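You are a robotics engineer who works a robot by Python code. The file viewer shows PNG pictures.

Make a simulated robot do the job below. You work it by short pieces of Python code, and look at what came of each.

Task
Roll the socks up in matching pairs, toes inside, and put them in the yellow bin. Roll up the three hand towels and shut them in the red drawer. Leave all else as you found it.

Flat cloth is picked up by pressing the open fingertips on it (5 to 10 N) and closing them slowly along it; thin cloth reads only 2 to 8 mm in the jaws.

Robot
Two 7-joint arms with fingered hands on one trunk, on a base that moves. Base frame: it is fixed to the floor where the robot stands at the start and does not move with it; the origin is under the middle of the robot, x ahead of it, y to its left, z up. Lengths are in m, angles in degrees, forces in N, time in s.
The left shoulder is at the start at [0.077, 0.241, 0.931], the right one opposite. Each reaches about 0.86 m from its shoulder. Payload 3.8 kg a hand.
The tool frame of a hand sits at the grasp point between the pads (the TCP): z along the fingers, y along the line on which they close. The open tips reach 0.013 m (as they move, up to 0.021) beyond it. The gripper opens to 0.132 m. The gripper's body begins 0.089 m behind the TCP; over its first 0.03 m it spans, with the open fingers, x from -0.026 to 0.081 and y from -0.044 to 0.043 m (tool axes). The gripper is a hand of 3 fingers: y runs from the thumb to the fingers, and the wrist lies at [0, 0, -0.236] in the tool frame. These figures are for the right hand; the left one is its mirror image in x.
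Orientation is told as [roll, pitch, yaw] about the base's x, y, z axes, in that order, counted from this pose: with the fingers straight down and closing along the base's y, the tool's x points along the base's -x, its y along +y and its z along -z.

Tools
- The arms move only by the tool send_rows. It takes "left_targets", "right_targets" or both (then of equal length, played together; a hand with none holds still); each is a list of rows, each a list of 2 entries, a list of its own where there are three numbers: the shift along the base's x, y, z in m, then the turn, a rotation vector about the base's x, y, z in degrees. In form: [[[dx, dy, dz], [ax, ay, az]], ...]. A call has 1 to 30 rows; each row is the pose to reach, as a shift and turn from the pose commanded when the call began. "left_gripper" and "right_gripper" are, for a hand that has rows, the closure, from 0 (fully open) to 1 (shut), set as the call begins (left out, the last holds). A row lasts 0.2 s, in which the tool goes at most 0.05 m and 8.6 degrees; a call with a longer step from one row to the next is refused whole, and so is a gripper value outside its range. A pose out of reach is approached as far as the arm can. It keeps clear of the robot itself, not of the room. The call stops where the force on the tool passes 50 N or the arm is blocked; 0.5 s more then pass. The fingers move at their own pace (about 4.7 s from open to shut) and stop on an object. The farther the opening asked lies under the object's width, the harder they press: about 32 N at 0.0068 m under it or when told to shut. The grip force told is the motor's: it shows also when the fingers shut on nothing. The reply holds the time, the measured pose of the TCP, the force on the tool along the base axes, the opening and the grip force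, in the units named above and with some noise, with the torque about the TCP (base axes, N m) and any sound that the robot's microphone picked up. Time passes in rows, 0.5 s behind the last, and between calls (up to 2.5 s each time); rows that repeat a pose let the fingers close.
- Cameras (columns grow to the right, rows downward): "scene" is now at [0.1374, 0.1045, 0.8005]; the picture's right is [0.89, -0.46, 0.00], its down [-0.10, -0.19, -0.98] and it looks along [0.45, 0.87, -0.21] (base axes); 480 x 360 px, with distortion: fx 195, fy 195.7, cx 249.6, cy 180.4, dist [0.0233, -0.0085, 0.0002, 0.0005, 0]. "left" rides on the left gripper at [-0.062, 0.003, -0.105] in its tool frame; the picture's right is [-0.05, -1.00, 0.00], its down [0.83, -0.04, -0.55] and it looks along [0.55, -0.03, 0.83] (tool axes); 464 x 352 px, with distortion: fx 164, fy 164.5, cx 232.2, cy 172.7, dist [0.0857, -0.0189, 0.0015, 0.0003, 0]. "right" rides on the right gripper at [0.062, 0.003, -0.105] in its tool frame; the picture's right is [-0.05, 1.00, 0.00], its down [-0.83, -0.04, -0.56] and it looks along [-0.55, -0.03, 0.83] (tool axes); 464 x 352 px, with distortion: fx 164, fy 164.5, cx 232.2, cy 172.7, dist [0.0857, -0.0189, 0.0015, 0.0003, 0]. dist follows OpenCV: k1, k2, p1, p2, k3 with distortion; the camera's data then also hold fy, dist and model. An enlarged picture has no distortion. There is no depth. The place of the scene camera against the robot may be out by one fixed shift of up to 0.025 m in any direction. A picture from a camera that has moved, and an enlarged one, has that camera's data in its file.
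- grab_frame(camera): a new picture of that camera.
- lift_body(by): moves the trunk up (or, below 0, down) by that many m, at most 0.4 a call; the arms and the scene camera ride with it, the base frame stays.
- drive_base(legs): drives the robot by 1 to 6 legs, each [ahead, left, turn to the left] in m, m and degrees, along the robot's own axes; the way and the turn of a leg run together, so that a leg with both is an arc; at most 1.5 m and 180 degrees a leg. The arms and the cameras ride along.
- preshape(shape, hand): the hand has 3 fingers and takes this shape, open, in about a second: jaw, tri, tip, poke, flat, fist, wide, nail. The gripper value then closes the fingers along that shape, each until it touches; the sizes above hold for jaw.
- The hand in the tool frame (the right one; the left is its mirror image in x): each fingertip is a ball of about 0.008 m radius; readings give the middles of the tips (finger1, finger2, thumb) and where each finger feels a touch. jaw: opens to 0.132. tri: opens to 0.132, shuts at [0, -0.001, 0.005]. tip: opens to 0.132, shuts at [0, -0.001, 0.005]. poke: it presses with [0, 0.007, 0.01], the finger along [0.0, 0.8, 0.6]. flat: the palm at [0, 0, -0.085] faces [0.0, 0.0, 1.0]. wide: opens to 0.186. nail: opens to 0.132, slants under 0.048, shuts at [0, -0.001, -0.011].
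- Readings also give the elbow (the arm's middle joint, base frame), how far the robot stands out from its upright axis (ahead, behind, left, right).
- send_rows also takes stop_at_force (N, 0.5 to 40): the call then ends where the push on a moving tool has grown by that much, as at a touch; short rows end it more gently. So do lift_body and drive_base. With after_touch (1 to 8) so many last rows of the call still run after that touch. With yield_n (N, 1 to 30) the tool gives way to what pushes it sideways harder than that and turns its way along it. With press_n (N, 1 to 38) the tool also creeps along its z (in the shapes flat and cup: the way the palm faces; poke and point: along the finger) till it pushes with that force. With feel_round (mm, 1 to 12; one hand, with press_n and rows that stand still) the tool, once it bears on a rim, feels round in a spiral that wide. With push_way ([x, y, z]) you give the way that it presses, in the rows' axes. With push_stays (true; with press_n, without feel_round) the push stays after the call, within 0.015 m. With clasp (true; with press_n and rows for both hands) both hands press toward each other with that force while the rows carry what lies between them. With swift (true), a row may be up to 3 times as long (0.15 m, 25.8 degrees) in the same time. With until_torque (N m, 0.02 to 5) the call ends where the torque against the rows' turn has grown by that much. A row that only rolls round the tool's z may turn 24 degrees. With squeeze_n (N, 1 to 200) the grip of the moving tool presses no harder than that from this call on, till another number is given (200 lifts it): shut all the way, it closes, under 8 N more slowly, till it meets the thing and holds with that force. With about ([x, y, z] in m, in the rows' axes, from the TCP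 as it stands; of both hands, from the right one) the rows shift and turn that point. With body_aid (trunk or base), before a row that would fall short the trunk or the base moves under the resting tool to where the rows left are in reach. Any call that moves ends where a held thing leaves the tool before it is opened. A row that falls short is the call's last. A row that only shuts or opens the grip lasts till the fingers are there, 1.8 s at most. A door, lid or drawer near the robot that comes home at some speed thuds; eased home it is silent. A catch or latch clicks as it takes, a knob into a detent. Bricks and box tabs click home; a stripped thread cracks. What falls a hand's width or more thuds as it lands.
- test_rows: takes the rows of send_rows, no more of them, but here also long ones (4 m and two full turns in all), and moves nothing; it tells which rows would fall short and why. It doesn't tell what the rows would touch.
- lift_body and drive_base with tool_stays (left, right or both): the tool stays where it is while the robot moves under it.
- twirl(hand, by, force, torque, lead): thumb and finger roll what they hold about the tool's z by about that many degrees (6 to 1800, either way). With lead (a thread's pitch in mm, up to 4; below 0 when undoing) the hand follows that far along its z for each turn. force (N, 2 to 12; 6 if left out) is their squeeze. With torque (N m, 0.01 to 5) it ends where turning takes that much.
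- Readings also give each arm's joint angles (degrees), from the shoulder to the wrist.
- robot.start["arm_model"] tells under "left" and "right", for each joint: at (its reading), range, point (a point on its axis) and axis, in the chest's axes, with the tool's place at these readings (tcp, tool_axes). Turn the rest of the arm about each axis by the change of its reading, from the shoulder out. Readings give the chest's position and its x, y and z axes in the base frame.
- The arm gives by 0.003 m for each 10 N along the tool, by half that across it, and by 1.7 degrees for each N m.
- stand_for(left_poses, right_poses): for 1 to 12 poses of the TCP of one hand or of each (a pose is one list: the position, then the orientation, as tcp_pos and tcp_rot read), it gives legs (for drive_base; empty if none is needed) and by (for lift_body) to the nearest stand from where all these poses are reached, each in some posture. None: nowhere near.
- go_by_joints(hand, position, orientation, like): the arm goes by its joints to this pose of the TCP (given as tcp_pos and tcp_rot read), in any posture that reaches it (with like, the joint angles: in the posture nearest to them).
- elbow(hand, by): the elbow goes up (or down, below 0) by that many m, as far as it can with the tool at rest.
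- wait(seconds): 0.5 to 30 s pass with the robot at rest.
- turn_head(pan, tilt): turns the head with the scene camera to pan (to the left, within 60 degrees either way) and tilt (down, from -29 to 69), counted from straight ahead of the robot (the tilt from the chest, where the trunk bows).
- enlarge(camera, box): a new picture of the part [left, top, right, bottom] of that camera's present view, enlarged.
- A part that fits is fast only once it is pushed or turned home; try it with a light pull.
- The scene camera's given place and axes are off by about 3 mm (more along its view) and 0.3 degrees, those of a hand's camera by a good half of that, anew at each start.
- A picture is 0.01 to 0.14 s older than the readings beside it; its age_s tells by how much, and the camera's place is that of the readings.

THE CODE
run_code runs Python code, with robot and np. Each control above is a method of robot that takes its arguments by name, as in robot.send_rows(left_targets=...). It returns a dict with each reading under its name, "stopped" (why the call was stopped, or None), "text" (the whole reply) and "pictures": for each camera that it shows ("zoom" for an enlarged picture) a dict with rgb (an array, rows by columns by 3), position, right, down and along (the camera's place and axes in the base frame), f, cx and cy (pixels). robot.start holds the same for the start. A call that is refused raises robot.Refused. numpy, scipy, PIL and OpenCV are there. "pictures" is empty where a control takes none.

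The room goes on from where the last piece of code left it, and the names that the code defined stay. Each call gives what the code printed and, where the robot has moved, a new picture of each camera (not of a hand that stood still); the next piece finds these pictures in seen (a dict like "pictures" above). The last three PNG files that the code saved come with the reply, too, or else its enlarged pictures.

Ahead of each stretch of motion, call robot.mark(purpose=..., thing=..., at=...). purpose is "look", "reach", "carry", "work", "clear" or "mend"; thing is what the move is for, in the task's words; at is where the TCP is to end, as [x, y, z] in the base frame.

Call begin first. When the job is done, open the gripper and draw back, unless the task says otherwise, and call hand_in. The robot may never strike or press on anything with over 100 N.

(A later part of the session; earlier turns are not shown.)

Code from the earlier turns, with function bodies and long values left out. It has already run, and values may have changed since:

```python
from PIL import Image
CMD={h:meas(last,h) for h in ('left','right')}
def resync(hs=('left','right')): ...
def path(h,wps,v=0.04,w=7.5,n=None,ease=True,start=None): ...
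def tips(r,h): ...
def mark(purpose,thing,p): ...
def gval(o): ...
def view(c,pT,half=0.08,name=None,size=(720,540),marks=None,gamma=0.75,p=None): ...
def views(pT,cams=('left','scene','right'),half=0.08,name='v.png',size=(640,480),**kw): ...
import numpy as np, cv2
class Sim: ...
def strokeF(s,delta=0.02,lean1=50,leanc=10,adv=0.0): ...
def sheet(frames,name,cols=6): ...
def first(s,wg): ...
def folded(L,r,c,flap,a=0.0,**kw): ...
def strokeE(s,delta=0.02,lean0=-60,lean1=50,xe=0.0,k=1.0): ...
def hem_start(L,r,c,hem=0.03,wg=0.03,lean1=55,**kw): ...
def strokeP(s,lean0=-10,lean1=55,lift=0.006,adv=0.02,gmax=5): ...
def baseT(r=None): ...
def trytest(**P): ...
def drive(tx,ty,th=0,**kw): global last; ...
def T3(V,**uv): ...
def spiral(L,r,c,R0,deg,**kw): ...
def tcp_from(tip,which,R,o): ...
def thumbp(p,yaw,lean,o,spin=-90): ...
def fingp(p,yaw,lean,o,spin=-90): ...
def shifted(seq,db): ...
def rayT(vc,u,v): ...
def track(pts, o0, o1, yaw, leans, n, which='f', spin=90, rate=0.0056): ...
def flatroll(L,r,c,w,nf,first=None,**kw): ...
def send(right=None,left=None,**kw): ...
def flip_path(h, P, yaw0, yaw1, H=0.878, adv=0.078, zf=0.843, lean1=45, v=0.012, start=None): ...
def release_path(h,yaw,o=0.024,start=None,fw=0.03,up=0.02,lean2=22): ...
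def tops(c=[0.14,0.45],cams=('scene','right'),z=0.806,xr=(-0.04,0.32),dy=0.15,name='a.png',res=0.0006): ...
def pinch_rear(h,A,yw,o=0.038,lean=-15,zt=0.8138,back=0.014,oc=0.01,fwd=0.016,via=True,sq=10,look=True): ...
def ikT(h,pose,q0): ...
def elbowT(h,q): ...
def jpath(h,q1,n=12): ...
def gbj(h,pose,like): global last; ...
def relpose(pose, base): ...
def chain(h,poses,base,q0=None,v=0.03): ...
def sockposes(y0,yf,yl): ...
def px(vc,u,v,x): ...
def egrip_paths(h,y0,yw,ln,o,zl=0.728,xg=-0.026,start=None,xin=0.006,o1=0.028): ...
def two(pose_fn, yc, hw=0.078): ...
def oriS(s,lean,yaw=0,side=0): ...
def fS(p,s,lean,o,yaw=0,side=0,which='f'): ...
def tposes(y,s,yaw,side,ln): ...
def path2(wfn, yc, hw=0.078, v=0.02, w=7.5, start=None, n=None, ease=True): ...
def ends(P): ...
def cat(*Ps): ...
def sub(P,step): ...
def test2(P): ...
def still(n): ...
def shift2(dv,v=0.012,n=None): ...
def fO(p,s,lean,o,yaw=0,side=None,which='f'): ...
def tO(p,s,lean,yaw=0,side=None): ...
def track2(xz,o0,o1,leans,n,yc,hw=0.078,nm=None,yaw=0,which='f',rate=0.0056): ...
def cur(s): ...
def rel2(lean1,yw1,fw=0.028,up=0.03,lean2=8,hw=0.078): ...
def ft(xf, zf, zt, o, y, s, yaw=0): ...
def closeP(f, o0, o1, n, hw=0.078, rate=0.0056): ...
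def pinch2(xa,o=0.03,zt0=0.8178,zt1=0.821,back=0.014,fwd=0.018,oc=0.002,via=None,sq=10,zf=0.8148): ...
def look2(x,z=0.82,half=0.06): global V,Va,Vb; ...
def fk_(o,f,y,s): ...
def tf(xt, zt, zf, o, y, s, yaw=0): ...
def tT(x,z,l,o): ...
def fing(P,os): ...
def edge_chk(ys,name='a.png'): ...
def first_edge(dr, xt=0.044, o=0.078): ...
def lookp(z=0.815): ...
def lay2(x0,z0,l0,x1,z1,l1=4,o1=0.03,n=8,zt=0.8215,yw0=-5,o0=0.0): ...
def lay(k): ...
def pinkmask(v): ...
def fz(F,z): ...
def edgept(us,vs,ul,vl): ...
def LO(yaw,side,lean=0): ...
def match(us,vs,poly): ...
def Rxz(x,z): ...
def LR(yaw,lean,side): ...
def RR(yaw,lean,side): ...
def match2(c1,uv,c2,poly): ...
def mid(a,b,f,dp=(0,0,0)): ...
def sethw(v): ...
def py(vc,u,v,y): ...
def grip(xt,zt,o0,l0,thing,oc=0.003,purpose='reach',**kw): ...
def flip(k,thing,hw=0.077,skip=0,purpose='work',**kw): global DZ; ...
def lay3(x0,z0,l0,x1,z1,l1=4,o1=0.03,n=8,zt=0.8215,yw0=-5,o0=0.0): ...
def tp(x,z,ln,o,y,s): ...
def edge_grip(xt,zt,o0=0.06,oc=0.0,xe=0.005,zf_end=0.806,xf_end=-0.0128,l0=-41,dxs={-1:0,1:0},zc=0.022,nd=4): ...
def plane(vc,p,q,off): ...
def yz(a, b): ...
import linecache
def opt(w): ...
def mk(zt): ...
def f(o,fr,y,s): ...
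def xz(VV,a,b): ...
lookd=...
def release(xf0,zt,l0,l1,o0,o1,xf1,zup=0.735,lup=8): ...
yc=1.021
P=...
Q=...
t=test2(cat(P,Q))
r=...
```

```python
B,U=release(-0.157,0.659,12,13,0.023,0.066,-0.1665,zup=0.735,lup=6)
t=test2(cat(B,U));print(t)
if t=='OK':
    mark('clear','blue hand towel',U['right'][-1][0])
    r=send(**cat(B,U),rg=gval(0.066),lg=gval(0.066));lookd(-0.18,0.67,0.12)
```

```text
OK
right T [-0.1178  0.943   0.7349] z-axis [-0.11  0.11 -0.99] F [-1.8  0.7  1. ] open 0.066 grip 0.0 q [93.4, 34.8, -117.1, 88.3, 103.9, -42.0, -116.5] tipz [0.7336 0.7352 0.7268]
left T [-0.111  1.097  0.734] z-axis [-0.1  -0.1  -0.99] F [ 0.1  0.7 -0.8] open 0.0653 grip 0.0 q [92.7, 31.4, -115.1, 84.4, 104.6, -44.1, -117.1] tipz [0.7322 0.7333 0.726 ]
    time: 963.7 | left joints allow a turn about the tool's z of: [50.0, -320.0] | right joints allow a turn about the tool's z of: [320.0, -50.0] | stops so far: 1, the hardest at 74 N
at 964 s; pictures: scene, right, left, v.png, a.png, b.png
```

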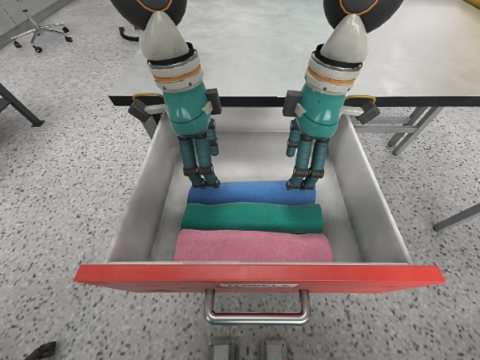

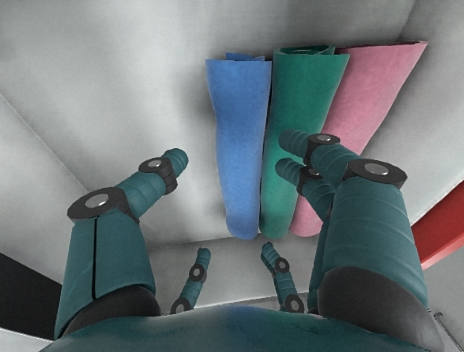

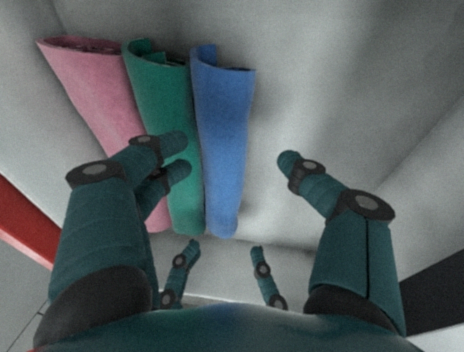

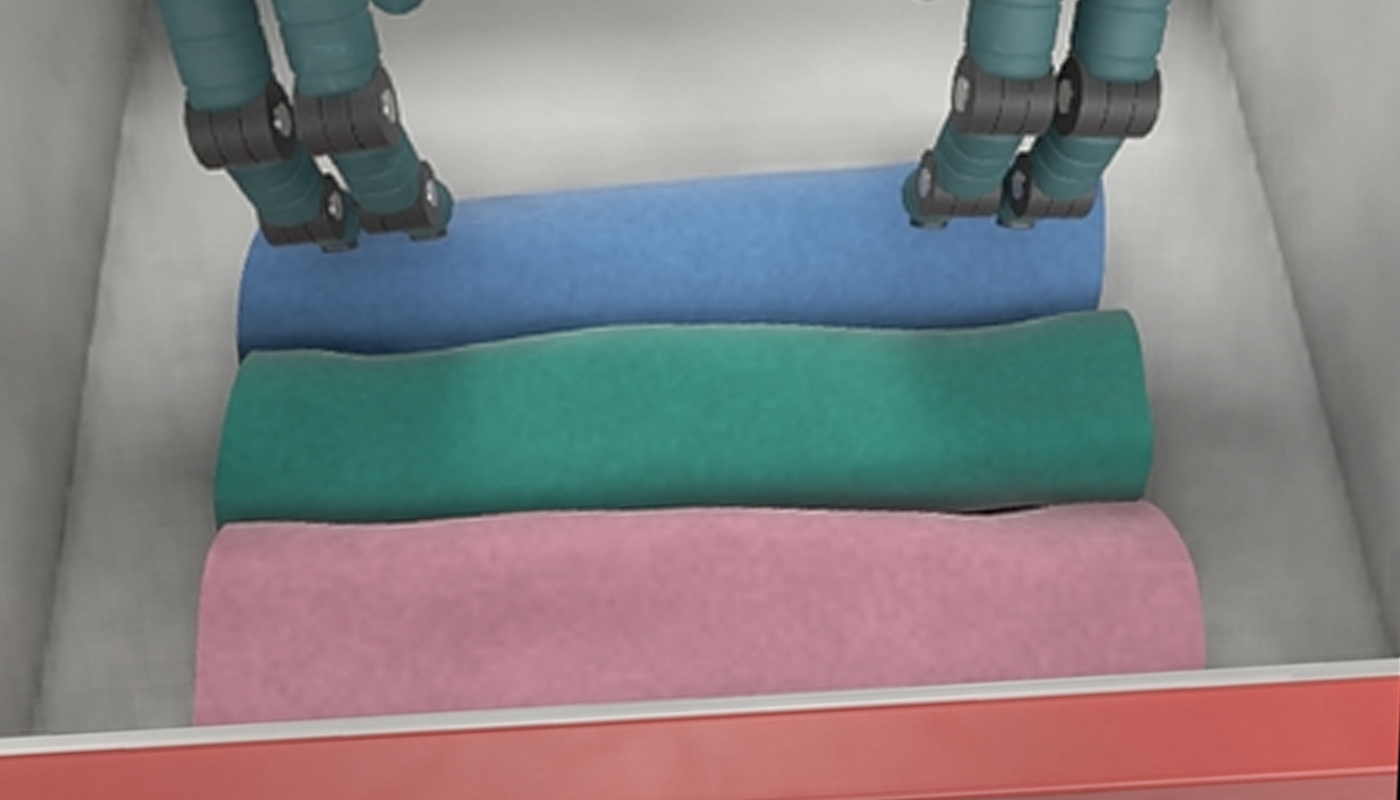

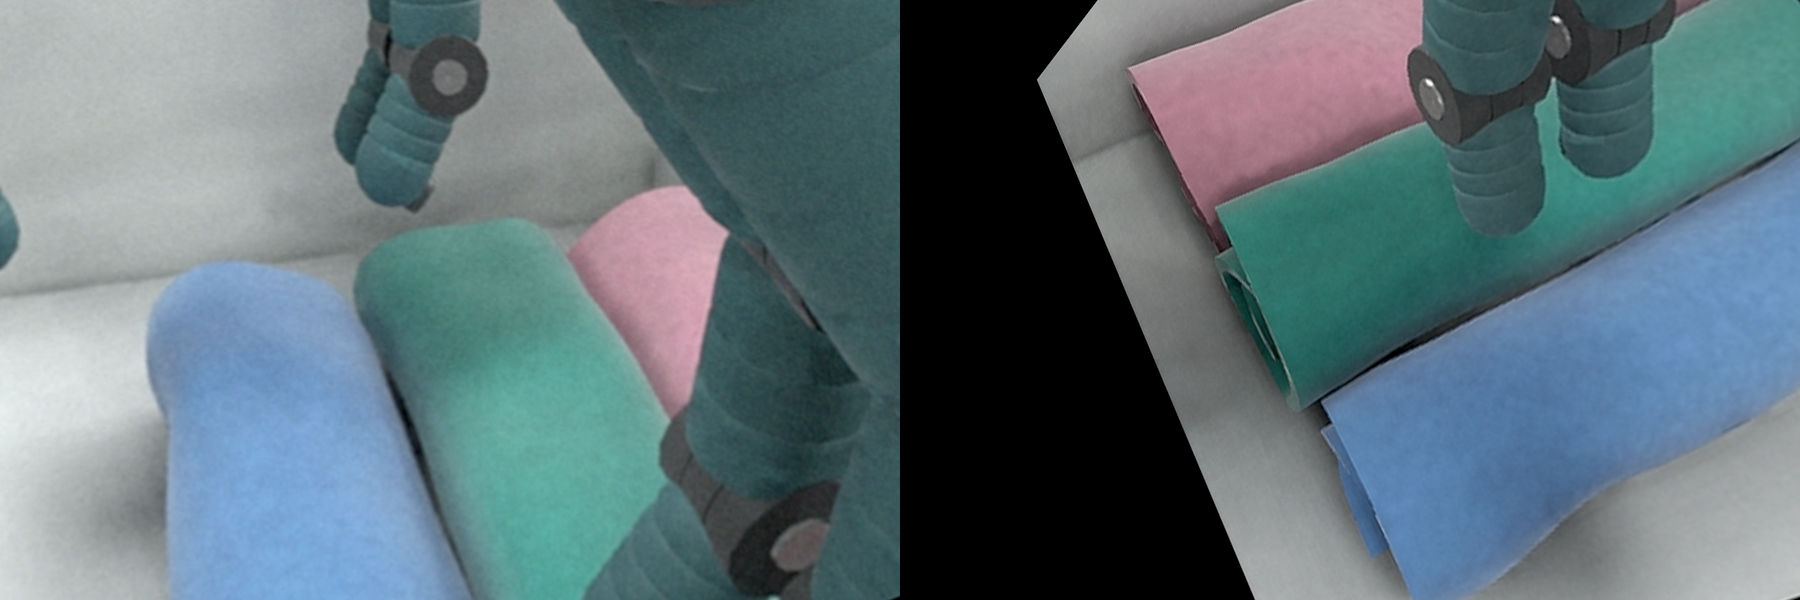

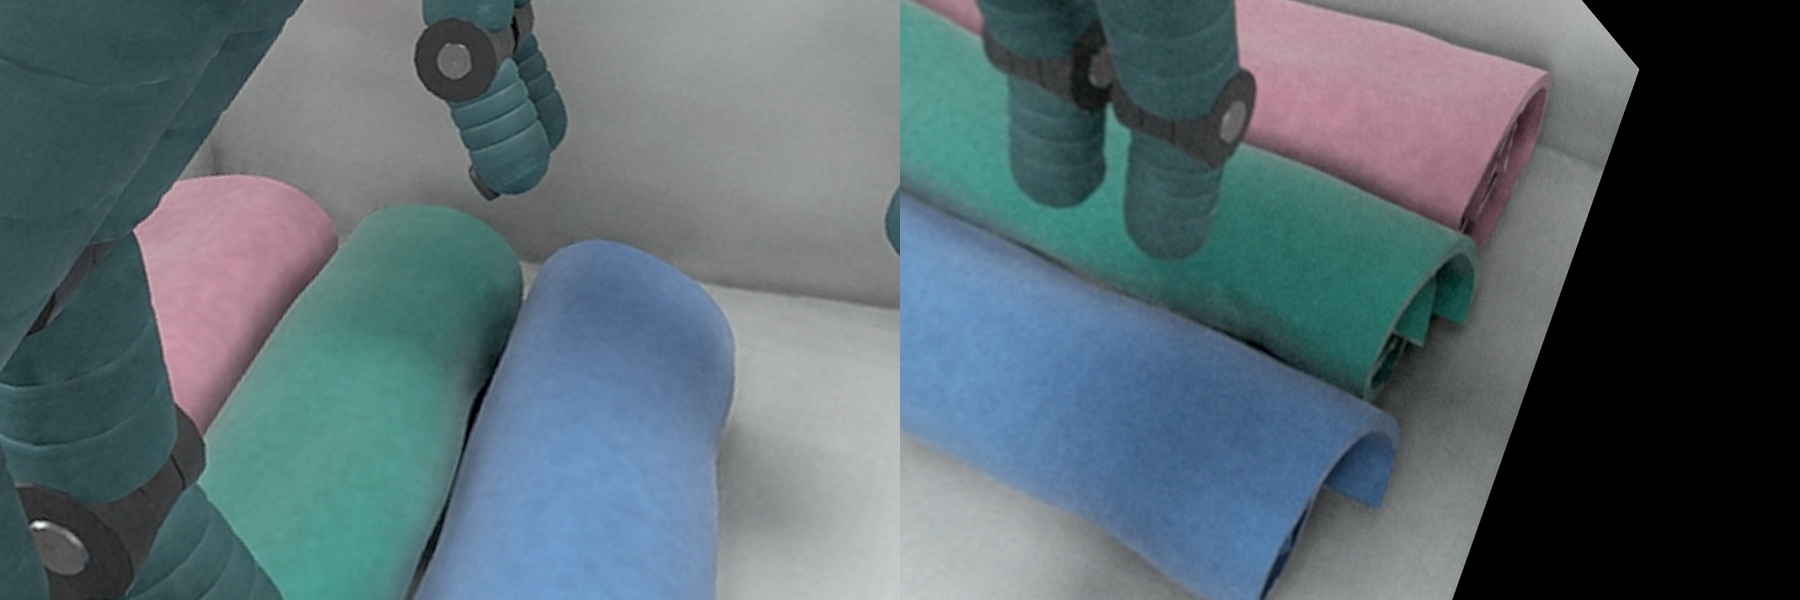

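```python
resync();oT=0.066
def thp(x,y,z,l,sd,yw=0): return tcp_from([x,y,z],'t',oriS(1,l,yw,sd),oT)
Rr=path('right',[tO([-0.12,0.935,0.79],-1,2),tO([-0.15,0.835,0.835],-1,-3,0,10)],v=0.03,n=7)
L1=path('left',[tO([-0.125,1.105,0.79],1,1),tO([-0.19,1.19,0.83],1,-10,0,14)],v=0.03,n=7)
L2=path('left',[thp(-0.27,1.185,0.865,-22,22),thp(-0.328,1.165,0.825,-30,26),thp(-0.332,1.15,0.78,-33,26),thp(-0.322,1.145,0.752,-35,25)],v=0.03,start=L1[-1])
L3=path('left',[thp(-0.30,1.145,0.752,-35,25),thp(-0.16,1.145,0.752,-42,21),thp(-0.027,1.145,0.752,-50,17)],v=0.018,start=L2[-1])
L4=path('left',[thp(0.0,1.145,0.752,-50,17)],v=0.004,start=L3[-1],ease=False)
print(len(L2),len(L3),len(L4),trytest(right=Rr,left=L1),'|',trytest(left=L1+L2+L3[1::2]+L4[-1:]))
fing(L2+L3[-1:],[oT]*30)
```

```text
11 18 7 OK | left hand would fall short: row 10, 11, 12, 13, 14, 15, 16, 17, 18, 19, 20 (row 10: joint 3, 4 at its end (1 is at the shoulder); short by 0.017 m and
[-0.242  1.189  0.823] [-0.161  1.189  0.84 ]
[-0.271  1.188  0.831] [-0.191  1.188  0.852]
[-0.299  1.187  0.834] [-0.219  1.187  0.859]
[-0.324  1.186  0.835] [-0.246  1.186  0.863]
[-0.347  1.185  0.833] [-0.271  1.185  0.865]
[-0.373  1.179  0.821] [-0.298  1.179  0.857]
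[-0.394  1.17   0.798] [-0.321  1.17   0.838]
[-0.4    1.161  0.774] [-0.329  1.162  0.817]
[-0.401  1.152  0.745] [-0.331  1.153  0.79 ]
[-0.396  1.146  0.717] [-0.328  1.147  0.765]
[-0.389  1.145  0.704] [-0.322  1.145  0.752]
[-0.079  1.145  0.688] [-0.027  1.145  0.752]
at 964 s; pictures: scene
```

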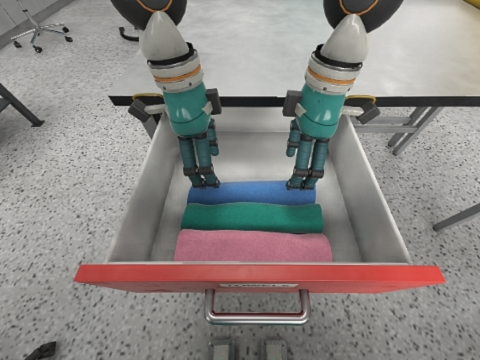

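```python
oT=0.10
def fp(x,y,z,l,sd=6): return tcp_from([x,y,z],'f',oriS(1,l,0,sd),oT)
L1=path('left',[tO([-0.125,1.105,0.785],1,2),tO([-0.185,1.175,0.815],1,0,0,9)],v=0.03,n=7)
L2=path('left',[fp(-0.30,1.15,0.812,0,7),fp(-0.326,1.13,0.795,-1),fp(-0.327,1.125,0.759,-3)],v=0.025,start=L1[-1])
L3=path('left',[fp(-0.30,1.125,0.757,-9),fp(-0.22,1.125,0.757,-28),fp(-0.125,1.125,0.757,-42),fp(-0.026,1.125,0.757,-46)],v=0.018,start=L2[-1])
L4=path('left',[fp(0.0,1.125,0.757,-46)],v=0.004,start=L3[-1],ease=False)
t=trytest(right=Rr,left=L1);t2=trytest(left=L1+L2+L3[1::2]+L4[-1:]);print(len(L2),len(L3),len(L4),t,'|',t2)
fing(L2+L3,[oT]*40)
if t=='OK' and t2=='OK':
    mark('reach','red drawer',L2[-1][0])
    r=send(right=Rr,left=L1,lg=gval(oT),rg=gval(0.10))
    a=view('right',[-0.19,0.89,0.665],0.115,size=(950,560));b=view('left',[-0.19,1.15,0.665],0.115,size=(950,560))
    Image.fromarray(np.hstack([a['img'],b['img']])).save('a.png')
    V=views([-0.19,1.02,0.67],('scene',),half=0.2,name='v.png',size=(1200,800))
```

```text
7 17 7 OK | OK
[-0.252  1.171  0.81 ] [-0.135  1.171  0.811]
[-0.274  1.163  0.812] [-0.157  1.163  0.813]
[-0.294  1.154  0.812] [-0.177  1.154  0.813]
[-0.313  1.141  0.808] [-0.196  1.142  0.81 ]
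[-0.326  1.13   0.795] [-0.209  1.13   0.798]
[-0.327  1.126  0.773] [-0.21   1.126  0.779]
[-0.327  1.125  0.759] [-0.21   1.125  0.766]
[-0.318  1.125  0.758] [-0.201  1.125  0.769]
[-0.3    1.125  0.757] [-0.184  1.125  0.776]
[-0.281  1.125  0.756] [-0.168  1.125  0.785]
[-0.262  1.125  0.757] [-0.151  1.125  0.794]
[-0.243  1.125  0.757] [-0.136  1.125  0.803]
[-0.224  1.125  0.757] [-0.12   1.125  0.811]
[-0.204  1.125  0.757] [-0.104  1.125  0.817]
[-0.185  1.125  0.758] [-0.088  1.125  0.823]
[-0.166  1.125  0.758] [-0.072  1.125  0.828]
[-0.146  1.125  0.758] [-0.056  1.125  0.832]
[-0.127  1.125  0.757] [-0.04   1.125  0.836]
[-0.108  1.125  0.757] [-0.023  1.125  0.837]
[-0.09   1.125  0.757] [-0.006  1.125  0.839]
[-0.072  1.125  0.758] [0.011 1.125 0.84 ]
[-0.053  1.125  0.757] [0.029 1.125 0.841]
[-0.035  1.125  0.757] [0.046 1.125 0.842]
[-0.026  1.125  0.757] [0.055 1.125 0.842]
right T [-0.1541  0.8351  0.8348] z-axis [ 0.05  0.17 -0.98] F [-1.4  0.8  0.7] open 0.0987 grip 0.0 q [104.7, 64.7, -123.6, 119.8, 85.3, -36.2, -107.5] tipz [0.8243 0.8269 0.8339]
left T [-0.1824  1.1758  0.8131] z-axis [-0.   -0.16 -0.99] F [-0.1  0.3 -0.8] open 0.0996 grip 0.1 q [105.1, 53.7, -124.6, 119.8, 82.5, -34.6, -95.7] tipz [0.8062 0.809  0.8086]
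    time: 965.7 | left joints allow a turn about the tool's z of: [80.0, -270.0] | right joints allow a turn about the tool's z of: [280.0, -60.0] | stops so far: 1, the hardest at 74 N
at 966 s; pictures: scene, right, left, a.png, v.png
```

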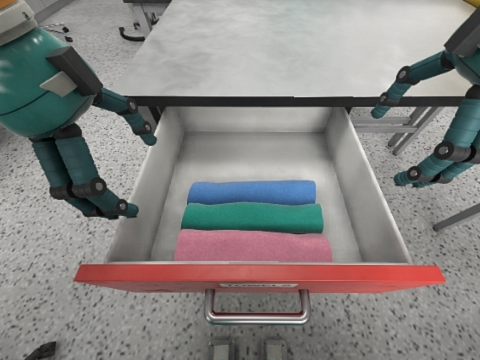

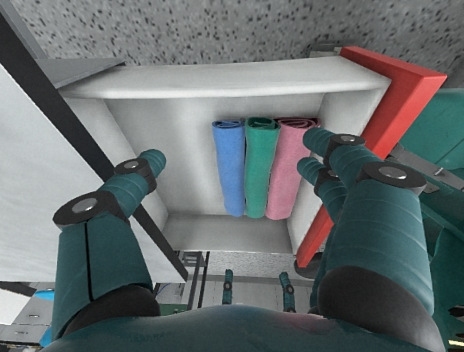

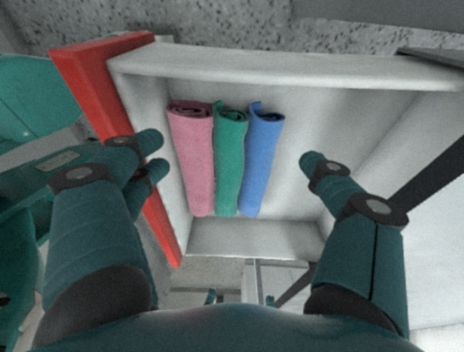

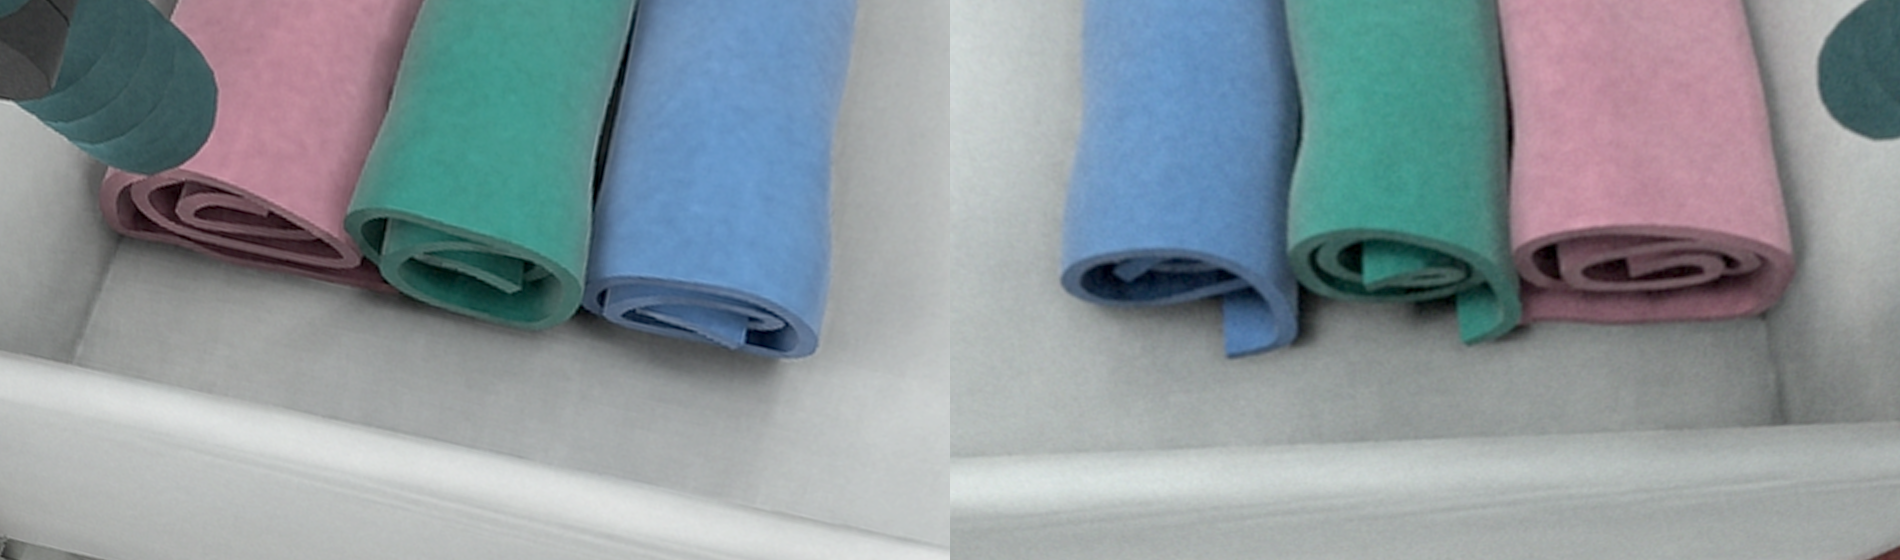

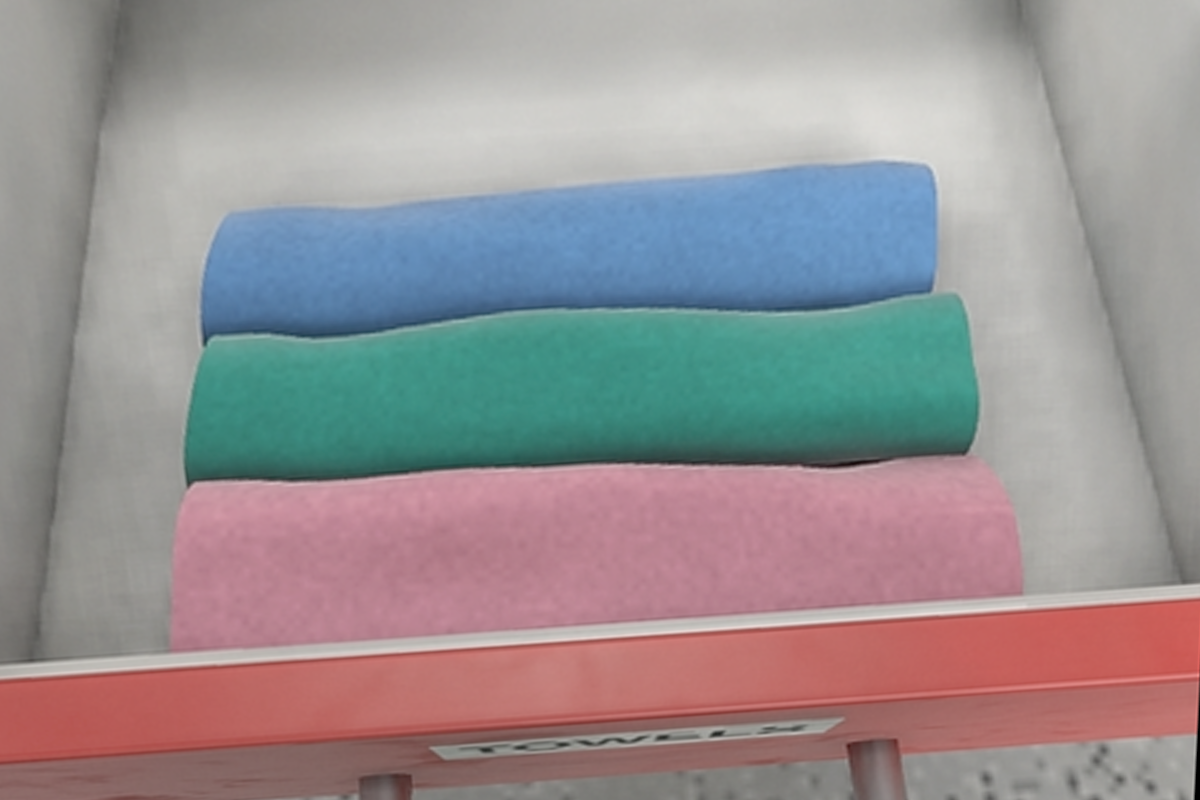

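```python
r=send(left=L2,quiet=True)
print(r['left_ft_force'],r['stopped'])
if r['stopped'] is None and np.linalg.norm(r['left_ft_force'])<3:
    L3=path('left',[fp(-0.30,1.125,0.757,-9),fp(-0.22,1.125,0.757,-28),fp(-0.125,1.125,0.757,-42),fp(-0.032,1.125,0.757,-46)],v=0.016)
    mark('work','red drawer',L4[-1][0])
    r=send(left=L3);print(tips(r,'left').round(4))
    V=views([-0.02,1.08,0.76],('scene','left','right'),half=0.12,name='a.png',size=(660,600))
```

```text
[-0.2, 0.5, -0.7] None
left T [0.0016 1.126  0.8014] z-axis [ 0.71 -0.11 -0.7 ] F [-3.7  0.5 -0.5] open 0.101 grip 0.0 q [92.9, 38.7, -118.8, 104.4, 17.1, -54.5, -52.2] tipz [0.755  0.7564 0.8404]
    time: 971.9 | left_touch: [[-0.0118, 0.0526, 0.0105], -, -] | left joints allow a turn about the tool's z of: [150.0, -320.0] | stops so far: 1, the hardest at 74 N
[[-0.034   1.1372  0.755 ]
 [-0.0346  1.1132  0.7564]
 [ 0.0462  1.1254  0.8404]]
at 972 s; pictures: scene, left, a.png
```

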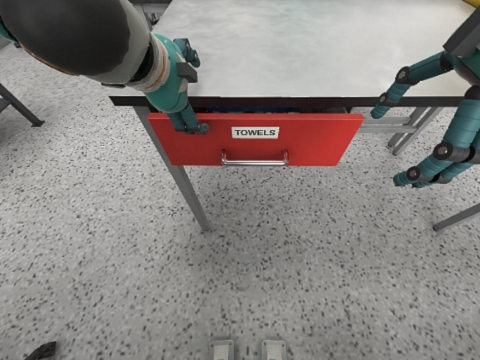

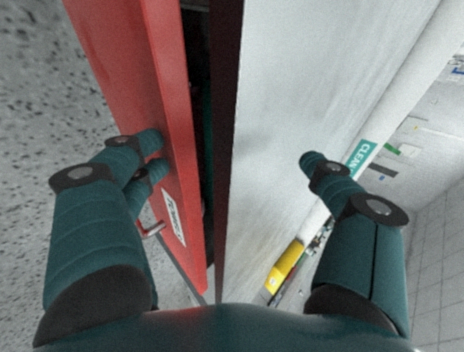

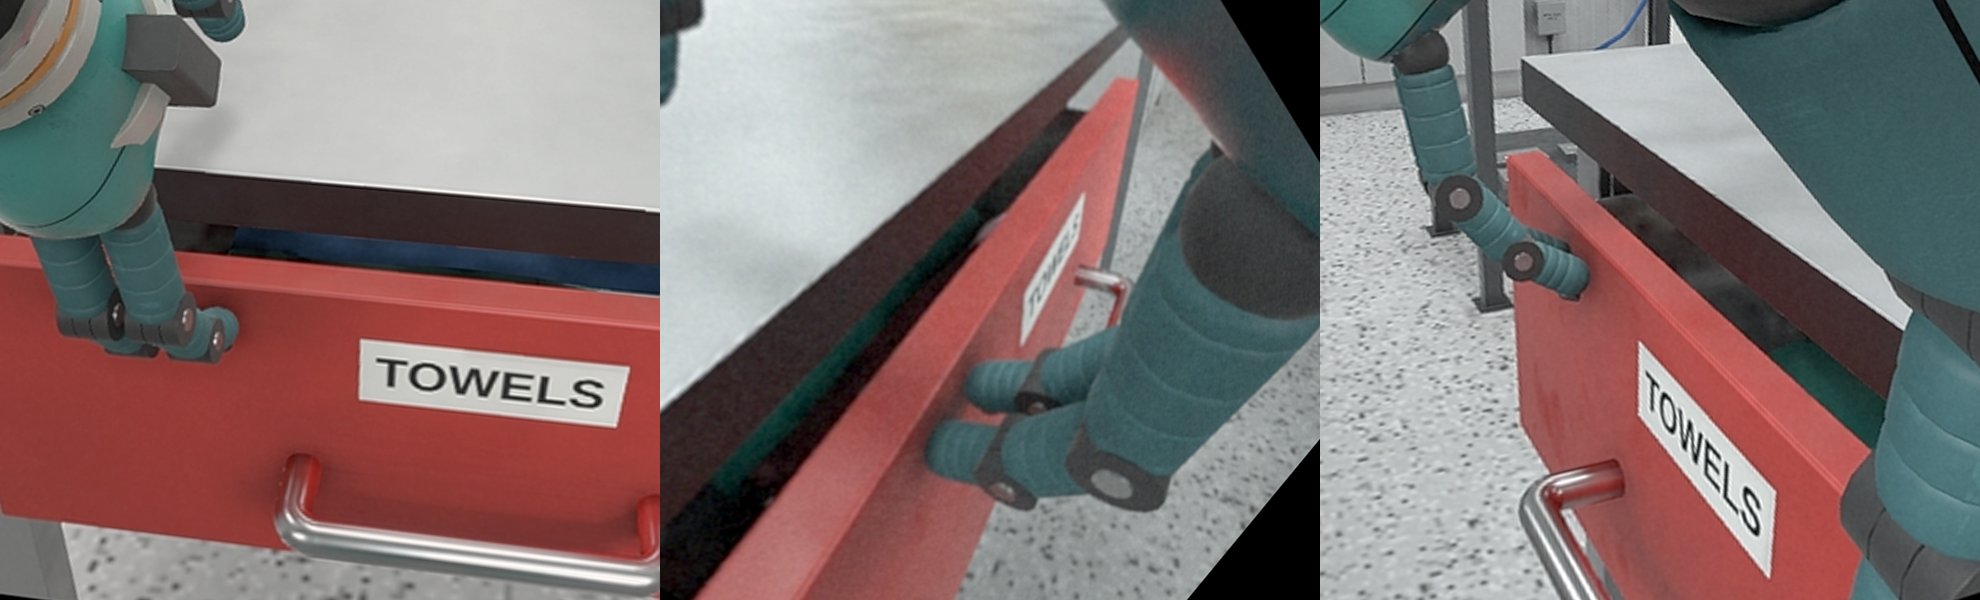

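```python
p0,R0=CMD['left']
P=[(p0+[d,0,0],R0) for d in (0.005,0.010,0.015,0.019,0.022,0.025,0.027,0.029,0.031,0.033,0.035,0.037,0.039)]
r=send(left=P,stop_at_force=7);print(r['stopped'],tips(r,'left').round(4))
V=views([-0.0,1.06,0.75],('scene','left','right'),half=0.12,name='a.png',size=(660,600))
```

```text
left T [0.0357 1.1248 0.8011] z-axis [ 0.7  -0.11 -0.7 ] F [-4.2  0.9 -0.5] open 0.1019 grip 0.0 q [93.5, 37.3, -118.6, 97.0, 20.4, -48.1, -55.4] tipz [0.7545 0.756  0.8398]
    time: 975.1 | left_touch: [[-0.0121, 0.0544, 0.0085], [0.0114, 0.054, 0.0096], -] | left joints allow a turn about the tool's z of: [150.0, -330.0] | heard: click | stops so far: 1, the hardest at 74 N | stopped in row 13 (left hand): the force on the tool changed by as much as was asked; the commanded pose now lies on the row's line, as far along as the tool got
stopped in row 13 (left hand): the force on the tool changed by as much as was asked; the commanded pose now lies on the row's line, as far along as the tool got [[-0.002   1.1363  0.7545]
 [-0.0024  1.1115  0.756 ]
 [ 0.0805  1.1241  0.8398]]
at 975 s; pictures: scene, left, a.png
```

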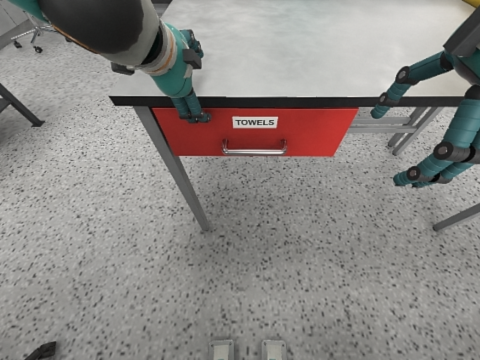

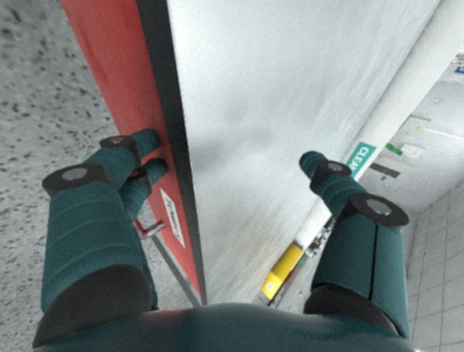

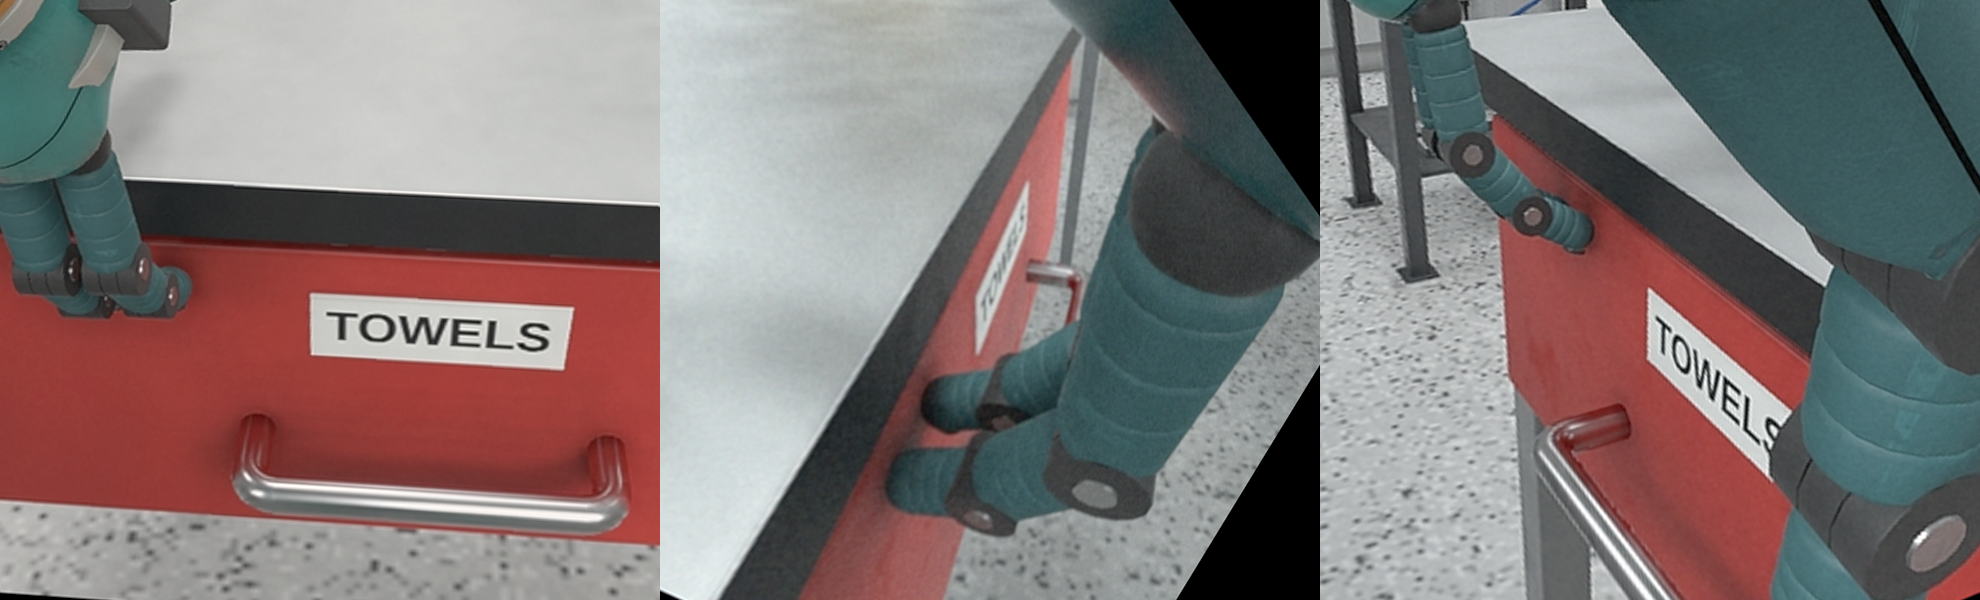

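```python
import os,time
print(sorted([(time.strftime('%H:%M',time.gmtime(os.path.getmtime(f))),f) for f in os.listdir('.') if f.endswith('.png')]))
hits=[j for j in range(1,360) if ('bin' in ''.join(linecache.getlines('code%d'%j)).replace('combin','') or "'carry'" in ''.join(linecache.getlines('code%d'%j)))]
print(hits)
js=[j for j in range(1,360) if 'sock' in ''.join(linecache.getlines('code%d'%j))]
print(js)
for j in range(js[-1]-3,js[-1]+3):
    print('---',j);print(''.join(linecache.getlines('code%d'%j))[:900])
```

```text
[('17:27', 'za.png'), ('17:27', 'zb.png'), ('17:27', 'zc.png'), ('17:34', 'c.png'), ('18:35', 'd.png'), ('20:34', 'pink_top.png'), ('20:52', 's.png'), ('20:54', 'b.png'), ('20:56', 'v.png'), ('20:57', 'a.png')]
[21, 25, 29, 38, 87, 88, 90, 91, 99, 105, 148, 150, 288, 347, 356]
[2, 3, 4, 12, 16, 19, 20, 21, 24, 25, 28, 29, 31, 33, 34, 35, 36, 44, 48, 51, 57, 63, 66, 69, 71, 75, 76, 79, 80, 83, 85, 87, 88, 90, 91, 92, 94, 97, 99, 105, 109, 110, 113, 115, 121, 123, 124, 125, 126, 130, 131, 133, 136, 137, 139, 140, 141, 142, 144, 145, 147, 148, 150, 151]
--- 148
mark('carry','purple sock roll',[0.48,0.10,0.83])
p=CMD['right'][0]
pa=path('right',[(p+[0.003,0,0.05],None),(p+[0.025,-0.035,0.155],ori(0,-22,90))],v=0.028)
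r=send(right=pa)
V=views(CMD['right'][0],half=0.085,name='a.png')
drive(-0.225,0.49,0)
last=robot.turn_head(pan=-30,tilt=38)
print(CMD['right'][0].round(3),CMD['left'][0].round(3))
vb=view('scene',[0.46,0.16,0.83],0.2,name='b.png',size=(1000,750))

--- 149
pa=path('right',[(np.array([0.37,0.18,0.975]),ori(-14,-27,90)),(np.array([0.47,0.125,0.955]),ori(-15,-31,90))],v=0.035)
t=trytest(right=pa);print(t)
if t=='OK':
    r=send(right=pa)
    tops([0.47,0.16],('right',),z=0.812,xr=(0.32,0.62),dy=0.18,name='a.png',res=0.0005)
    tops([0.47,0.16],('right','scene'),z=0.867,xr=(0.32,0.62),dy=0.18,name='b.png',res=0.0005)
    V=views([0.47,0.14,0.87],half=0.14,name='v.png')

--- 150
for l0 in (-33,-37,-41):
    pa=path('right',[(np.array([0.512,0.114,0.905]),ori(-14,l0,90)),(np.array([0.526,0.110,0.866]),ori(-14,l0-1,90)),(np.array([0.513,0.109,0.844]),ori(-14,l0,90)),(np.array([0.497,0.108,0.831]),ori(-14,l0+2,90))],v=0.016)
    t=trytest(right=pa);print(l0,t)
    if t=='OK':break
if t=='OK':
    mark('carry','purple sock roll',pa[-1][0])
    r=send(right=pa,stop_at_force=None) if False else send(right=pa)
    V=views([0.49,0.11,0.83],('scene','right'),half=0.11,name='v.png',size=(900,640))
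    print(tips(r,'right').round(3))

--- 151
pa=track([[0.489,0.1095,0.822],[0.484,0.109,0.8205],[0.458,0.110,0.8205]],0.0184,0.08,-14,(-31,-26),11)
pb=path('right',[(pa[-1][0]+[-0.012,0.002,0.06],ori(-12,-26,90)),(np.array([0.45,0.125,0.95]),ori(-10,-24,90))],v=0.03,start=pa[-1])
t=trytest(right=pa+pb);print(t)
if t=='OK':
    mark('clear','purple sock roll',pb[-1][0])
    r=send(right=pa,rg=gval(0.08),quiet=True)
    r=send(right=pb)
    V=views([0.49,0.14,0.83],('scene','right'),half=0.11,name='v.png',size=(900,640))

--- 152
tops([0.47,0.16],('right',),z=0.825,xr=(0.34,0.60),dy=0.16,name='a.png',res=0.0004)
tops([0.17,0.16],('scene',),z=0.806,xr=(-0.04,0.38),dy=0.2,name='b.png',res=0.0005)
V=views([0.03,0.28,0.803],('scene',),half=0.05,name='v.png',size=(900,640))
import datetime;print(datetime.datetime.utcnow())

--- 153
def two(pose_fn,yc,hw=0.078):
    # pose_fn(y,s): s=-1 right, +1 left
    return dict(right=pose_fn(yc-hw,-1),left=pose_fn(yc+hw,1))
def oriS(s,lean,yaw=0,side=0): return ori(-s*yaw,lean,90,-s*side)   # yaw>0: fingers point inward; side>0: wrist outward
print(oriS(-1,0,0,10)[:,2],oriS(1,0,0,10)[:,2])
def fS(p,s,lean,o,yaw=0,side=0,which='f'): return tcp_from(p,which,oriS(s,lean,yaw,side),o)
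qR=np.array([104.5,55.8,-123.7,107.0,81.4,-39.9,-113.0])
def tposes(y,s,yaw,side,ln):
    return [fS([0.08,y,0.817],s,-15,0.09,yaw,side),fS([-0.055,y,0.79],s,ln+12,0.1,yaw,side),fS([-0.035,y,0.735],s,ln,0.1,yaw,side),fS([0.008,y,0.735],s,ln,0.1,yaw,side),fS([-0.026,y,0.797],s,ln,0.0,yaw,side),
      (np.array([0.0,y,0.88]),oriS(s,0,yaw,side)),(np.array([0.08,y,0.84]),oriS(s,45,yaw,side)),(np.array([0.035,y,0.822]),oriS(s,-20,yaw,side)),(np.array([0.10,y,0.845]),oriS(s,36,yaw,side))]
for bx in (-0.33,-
at 975 s; pictures: none, as the robot has not moved
```

```python
resync();p0,R0=CMD['left']
C1=path('left',[(p0+[-0.035,0,0.008],R0),(p0+[-0.06,-0.005,0.08],oriS(1,-48,0,6))],v=0.03,ease=False)
for tgt,l in (([0.08,0.98,1.30],-62),([0.05,1.0,1.25],-62),([0.05,1.0,1.2],-62),([0.05,1.0,1.25],-75)):
    C2=path('left',[(np.array([0.0,1.075,1.05]),oriS(1,-54,0,6)),(np.array(tgt),oriS(1,l,0,6))],v=0.047,start=C1[-1],ease=False)
    t=trytest(left=C1+C2);print(tgt,l,len(C2),t)
    if t=='OK':break
fing(C1,[0.11]*9)
if t=='OK':
    mark('clear','red drawer',C1[-1][0])
    r=send(left=C1,lg=0.0,quiet=True)
    mark('look','sock rolls in the yellow bin',C2[-1][0])
    r=send(left=C2)
    Va=views([0.48,0.16,0.83],('left',),half=0.19,name='a.png',size=(1200,800))
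    V=views([0.0,1.02,0.74],('scene','right'),half=0.26,name='v.png',size=(900,600))
```

```text
[0.08, 0.98, 1.3] -62 10 OK
[-0.035  1.124  0.758] [0.054 1.124 0.849]
[-0.05   1.124  0.771] [0.038 1.124 0.863]
[-0.06   1.122  0.796] [0.027 1.122 0.889]
[-0.063  1.119  0.831] [0.021 1.119 0.926]
left T [0.081  0.9787 1.3001] z-axis [ 0.87 -0.11 -0.48] F [ 0.1 -0.  -0.6] open 0.1318 grip 0.1 q [137.5, 35.9, -98.4, 81.9, 73.6, -60.3, -97.7] tipz [1.2329 1.2328 1.3639]
    time: 979.1 | left joints allow a turn about the tool's z of: [70.0, -340.0] | stops so far: 1, the hardest at 74 N
at 979 s; pictures: scene, left, a.png, v.png
```

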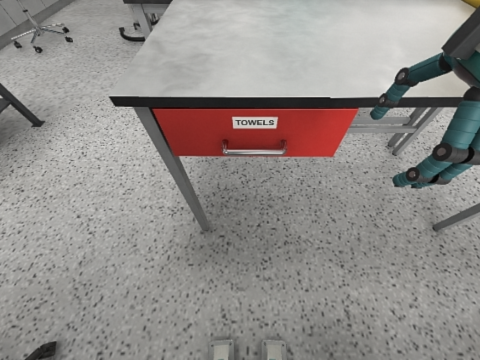

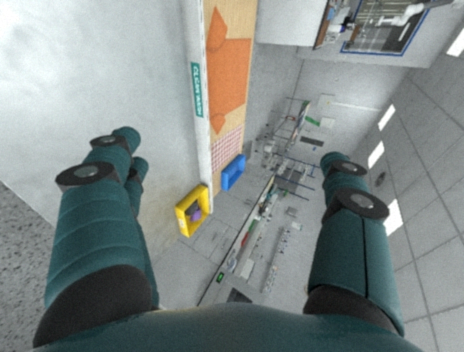

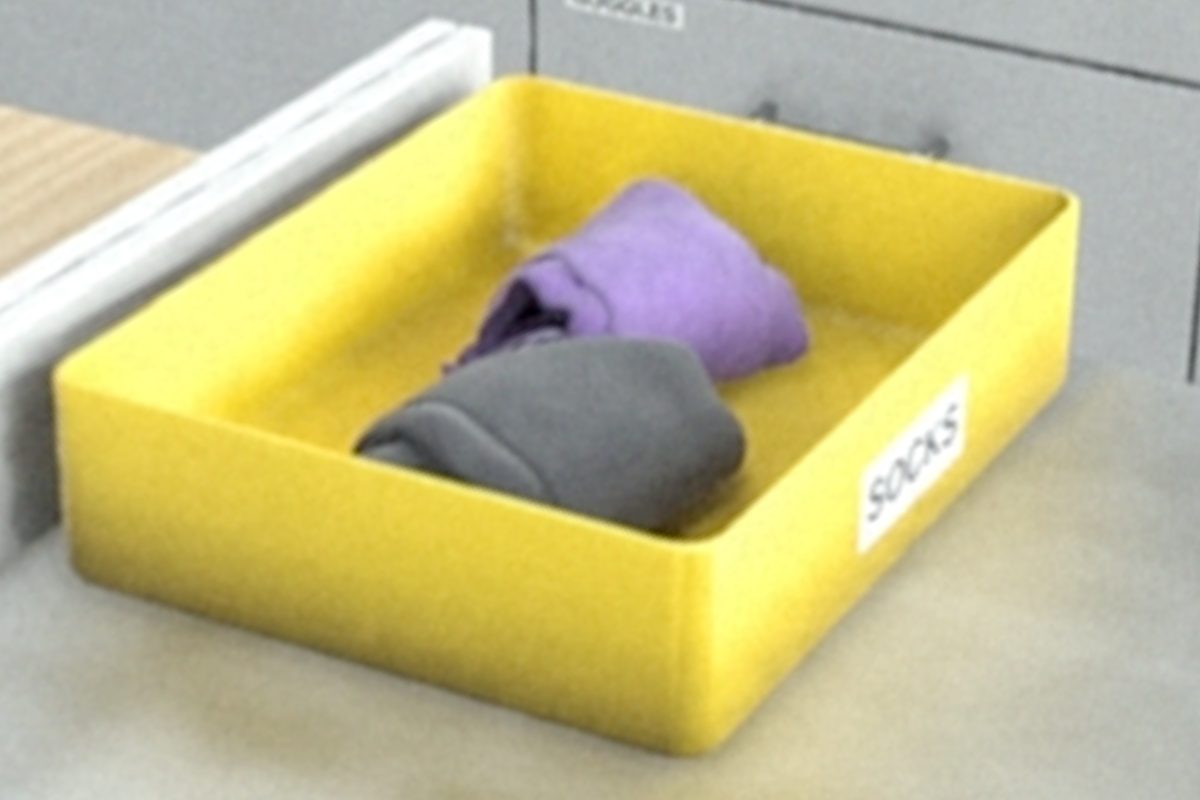

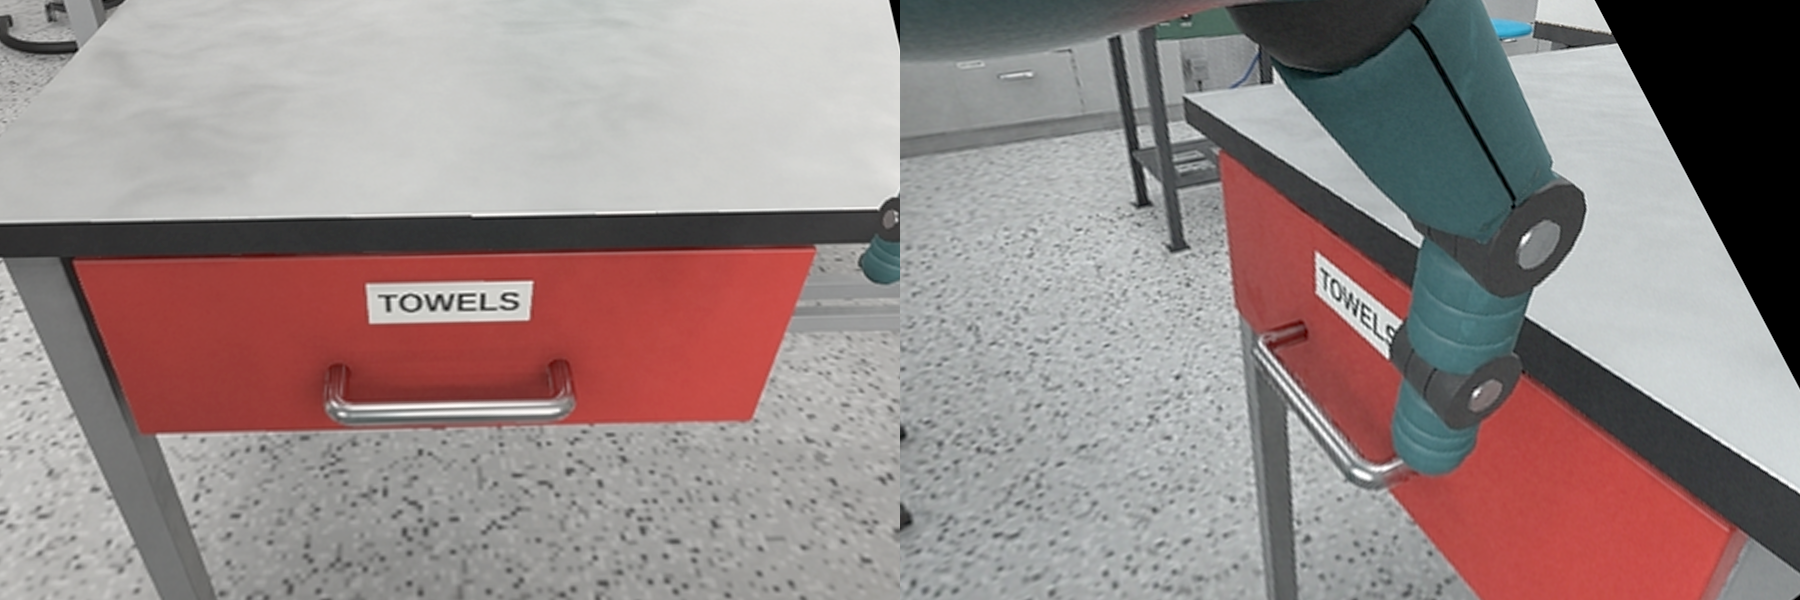

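```python
resync()
L=path('left',[(np.array([-0.06,1.09,1.08]),oriS(1,-33,0,8)),(np.array([-0.165,1.2,0.89]),oriS(1,-5,0,10))],v=0.046)
Rr=path('right',[(np.array([-0.165,0.835,0.885]),oriS(-1,-5,0,10))],n=len(L))
t=trytest(left=L,right=Rr);print(t,len(L))
if t=='OK':
    mark('clear','both hands, job done',L[-1][0])
    r=send(left=L,right=Rr,lg=0.0,rg=0.0)
```

```text
OK 13
right T [-0.1647  0.835   0.8854] z-axis [ 0.09  0.18 -0.98] F [-1.5  0.5  0.8] open 0.1318 grip 0.2 q [111.0, 70.6, -122.6, 126.9, 86.1, -40.4, -106.0] tipz [0.8719 0.8763 0.8871]
left T [-0.1658  1.201   0.8896] z-axis [ 0.1  -0.18 -0.98] F [ 0.1  0.3 -0.5] open 0.1318 grip 0.0 q [106.7, 68.5, -114.5, 127.5, 83.4, -45.0, -100.9] tipz [0.875  0.8781 0.8929]
    time: 982.1 | left joints allow a turn about the tool's z of: [70.0, -270.0] | right joints allow a turn about the tool's z of: [280.0, -60.0] | stops so far: 1, the hardest at 74 N
at 982 s; pictures: scene, right, left
```

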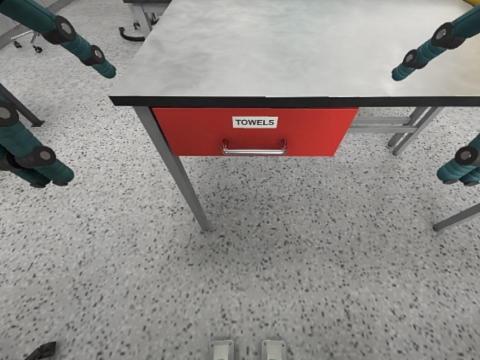

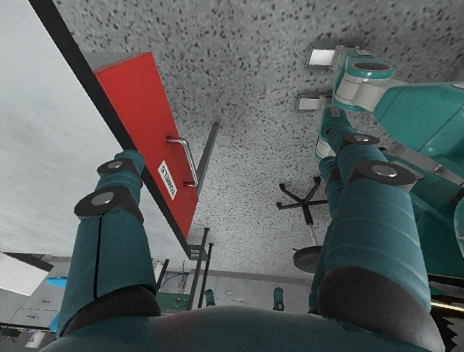

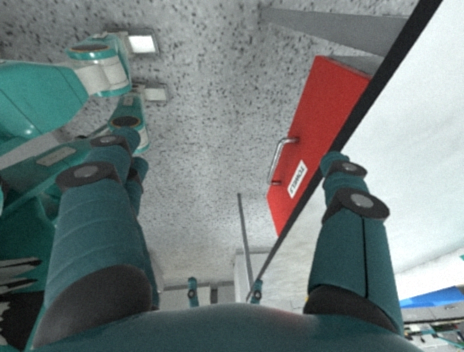

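Request:
hand_in()

```text
Handed in.
```

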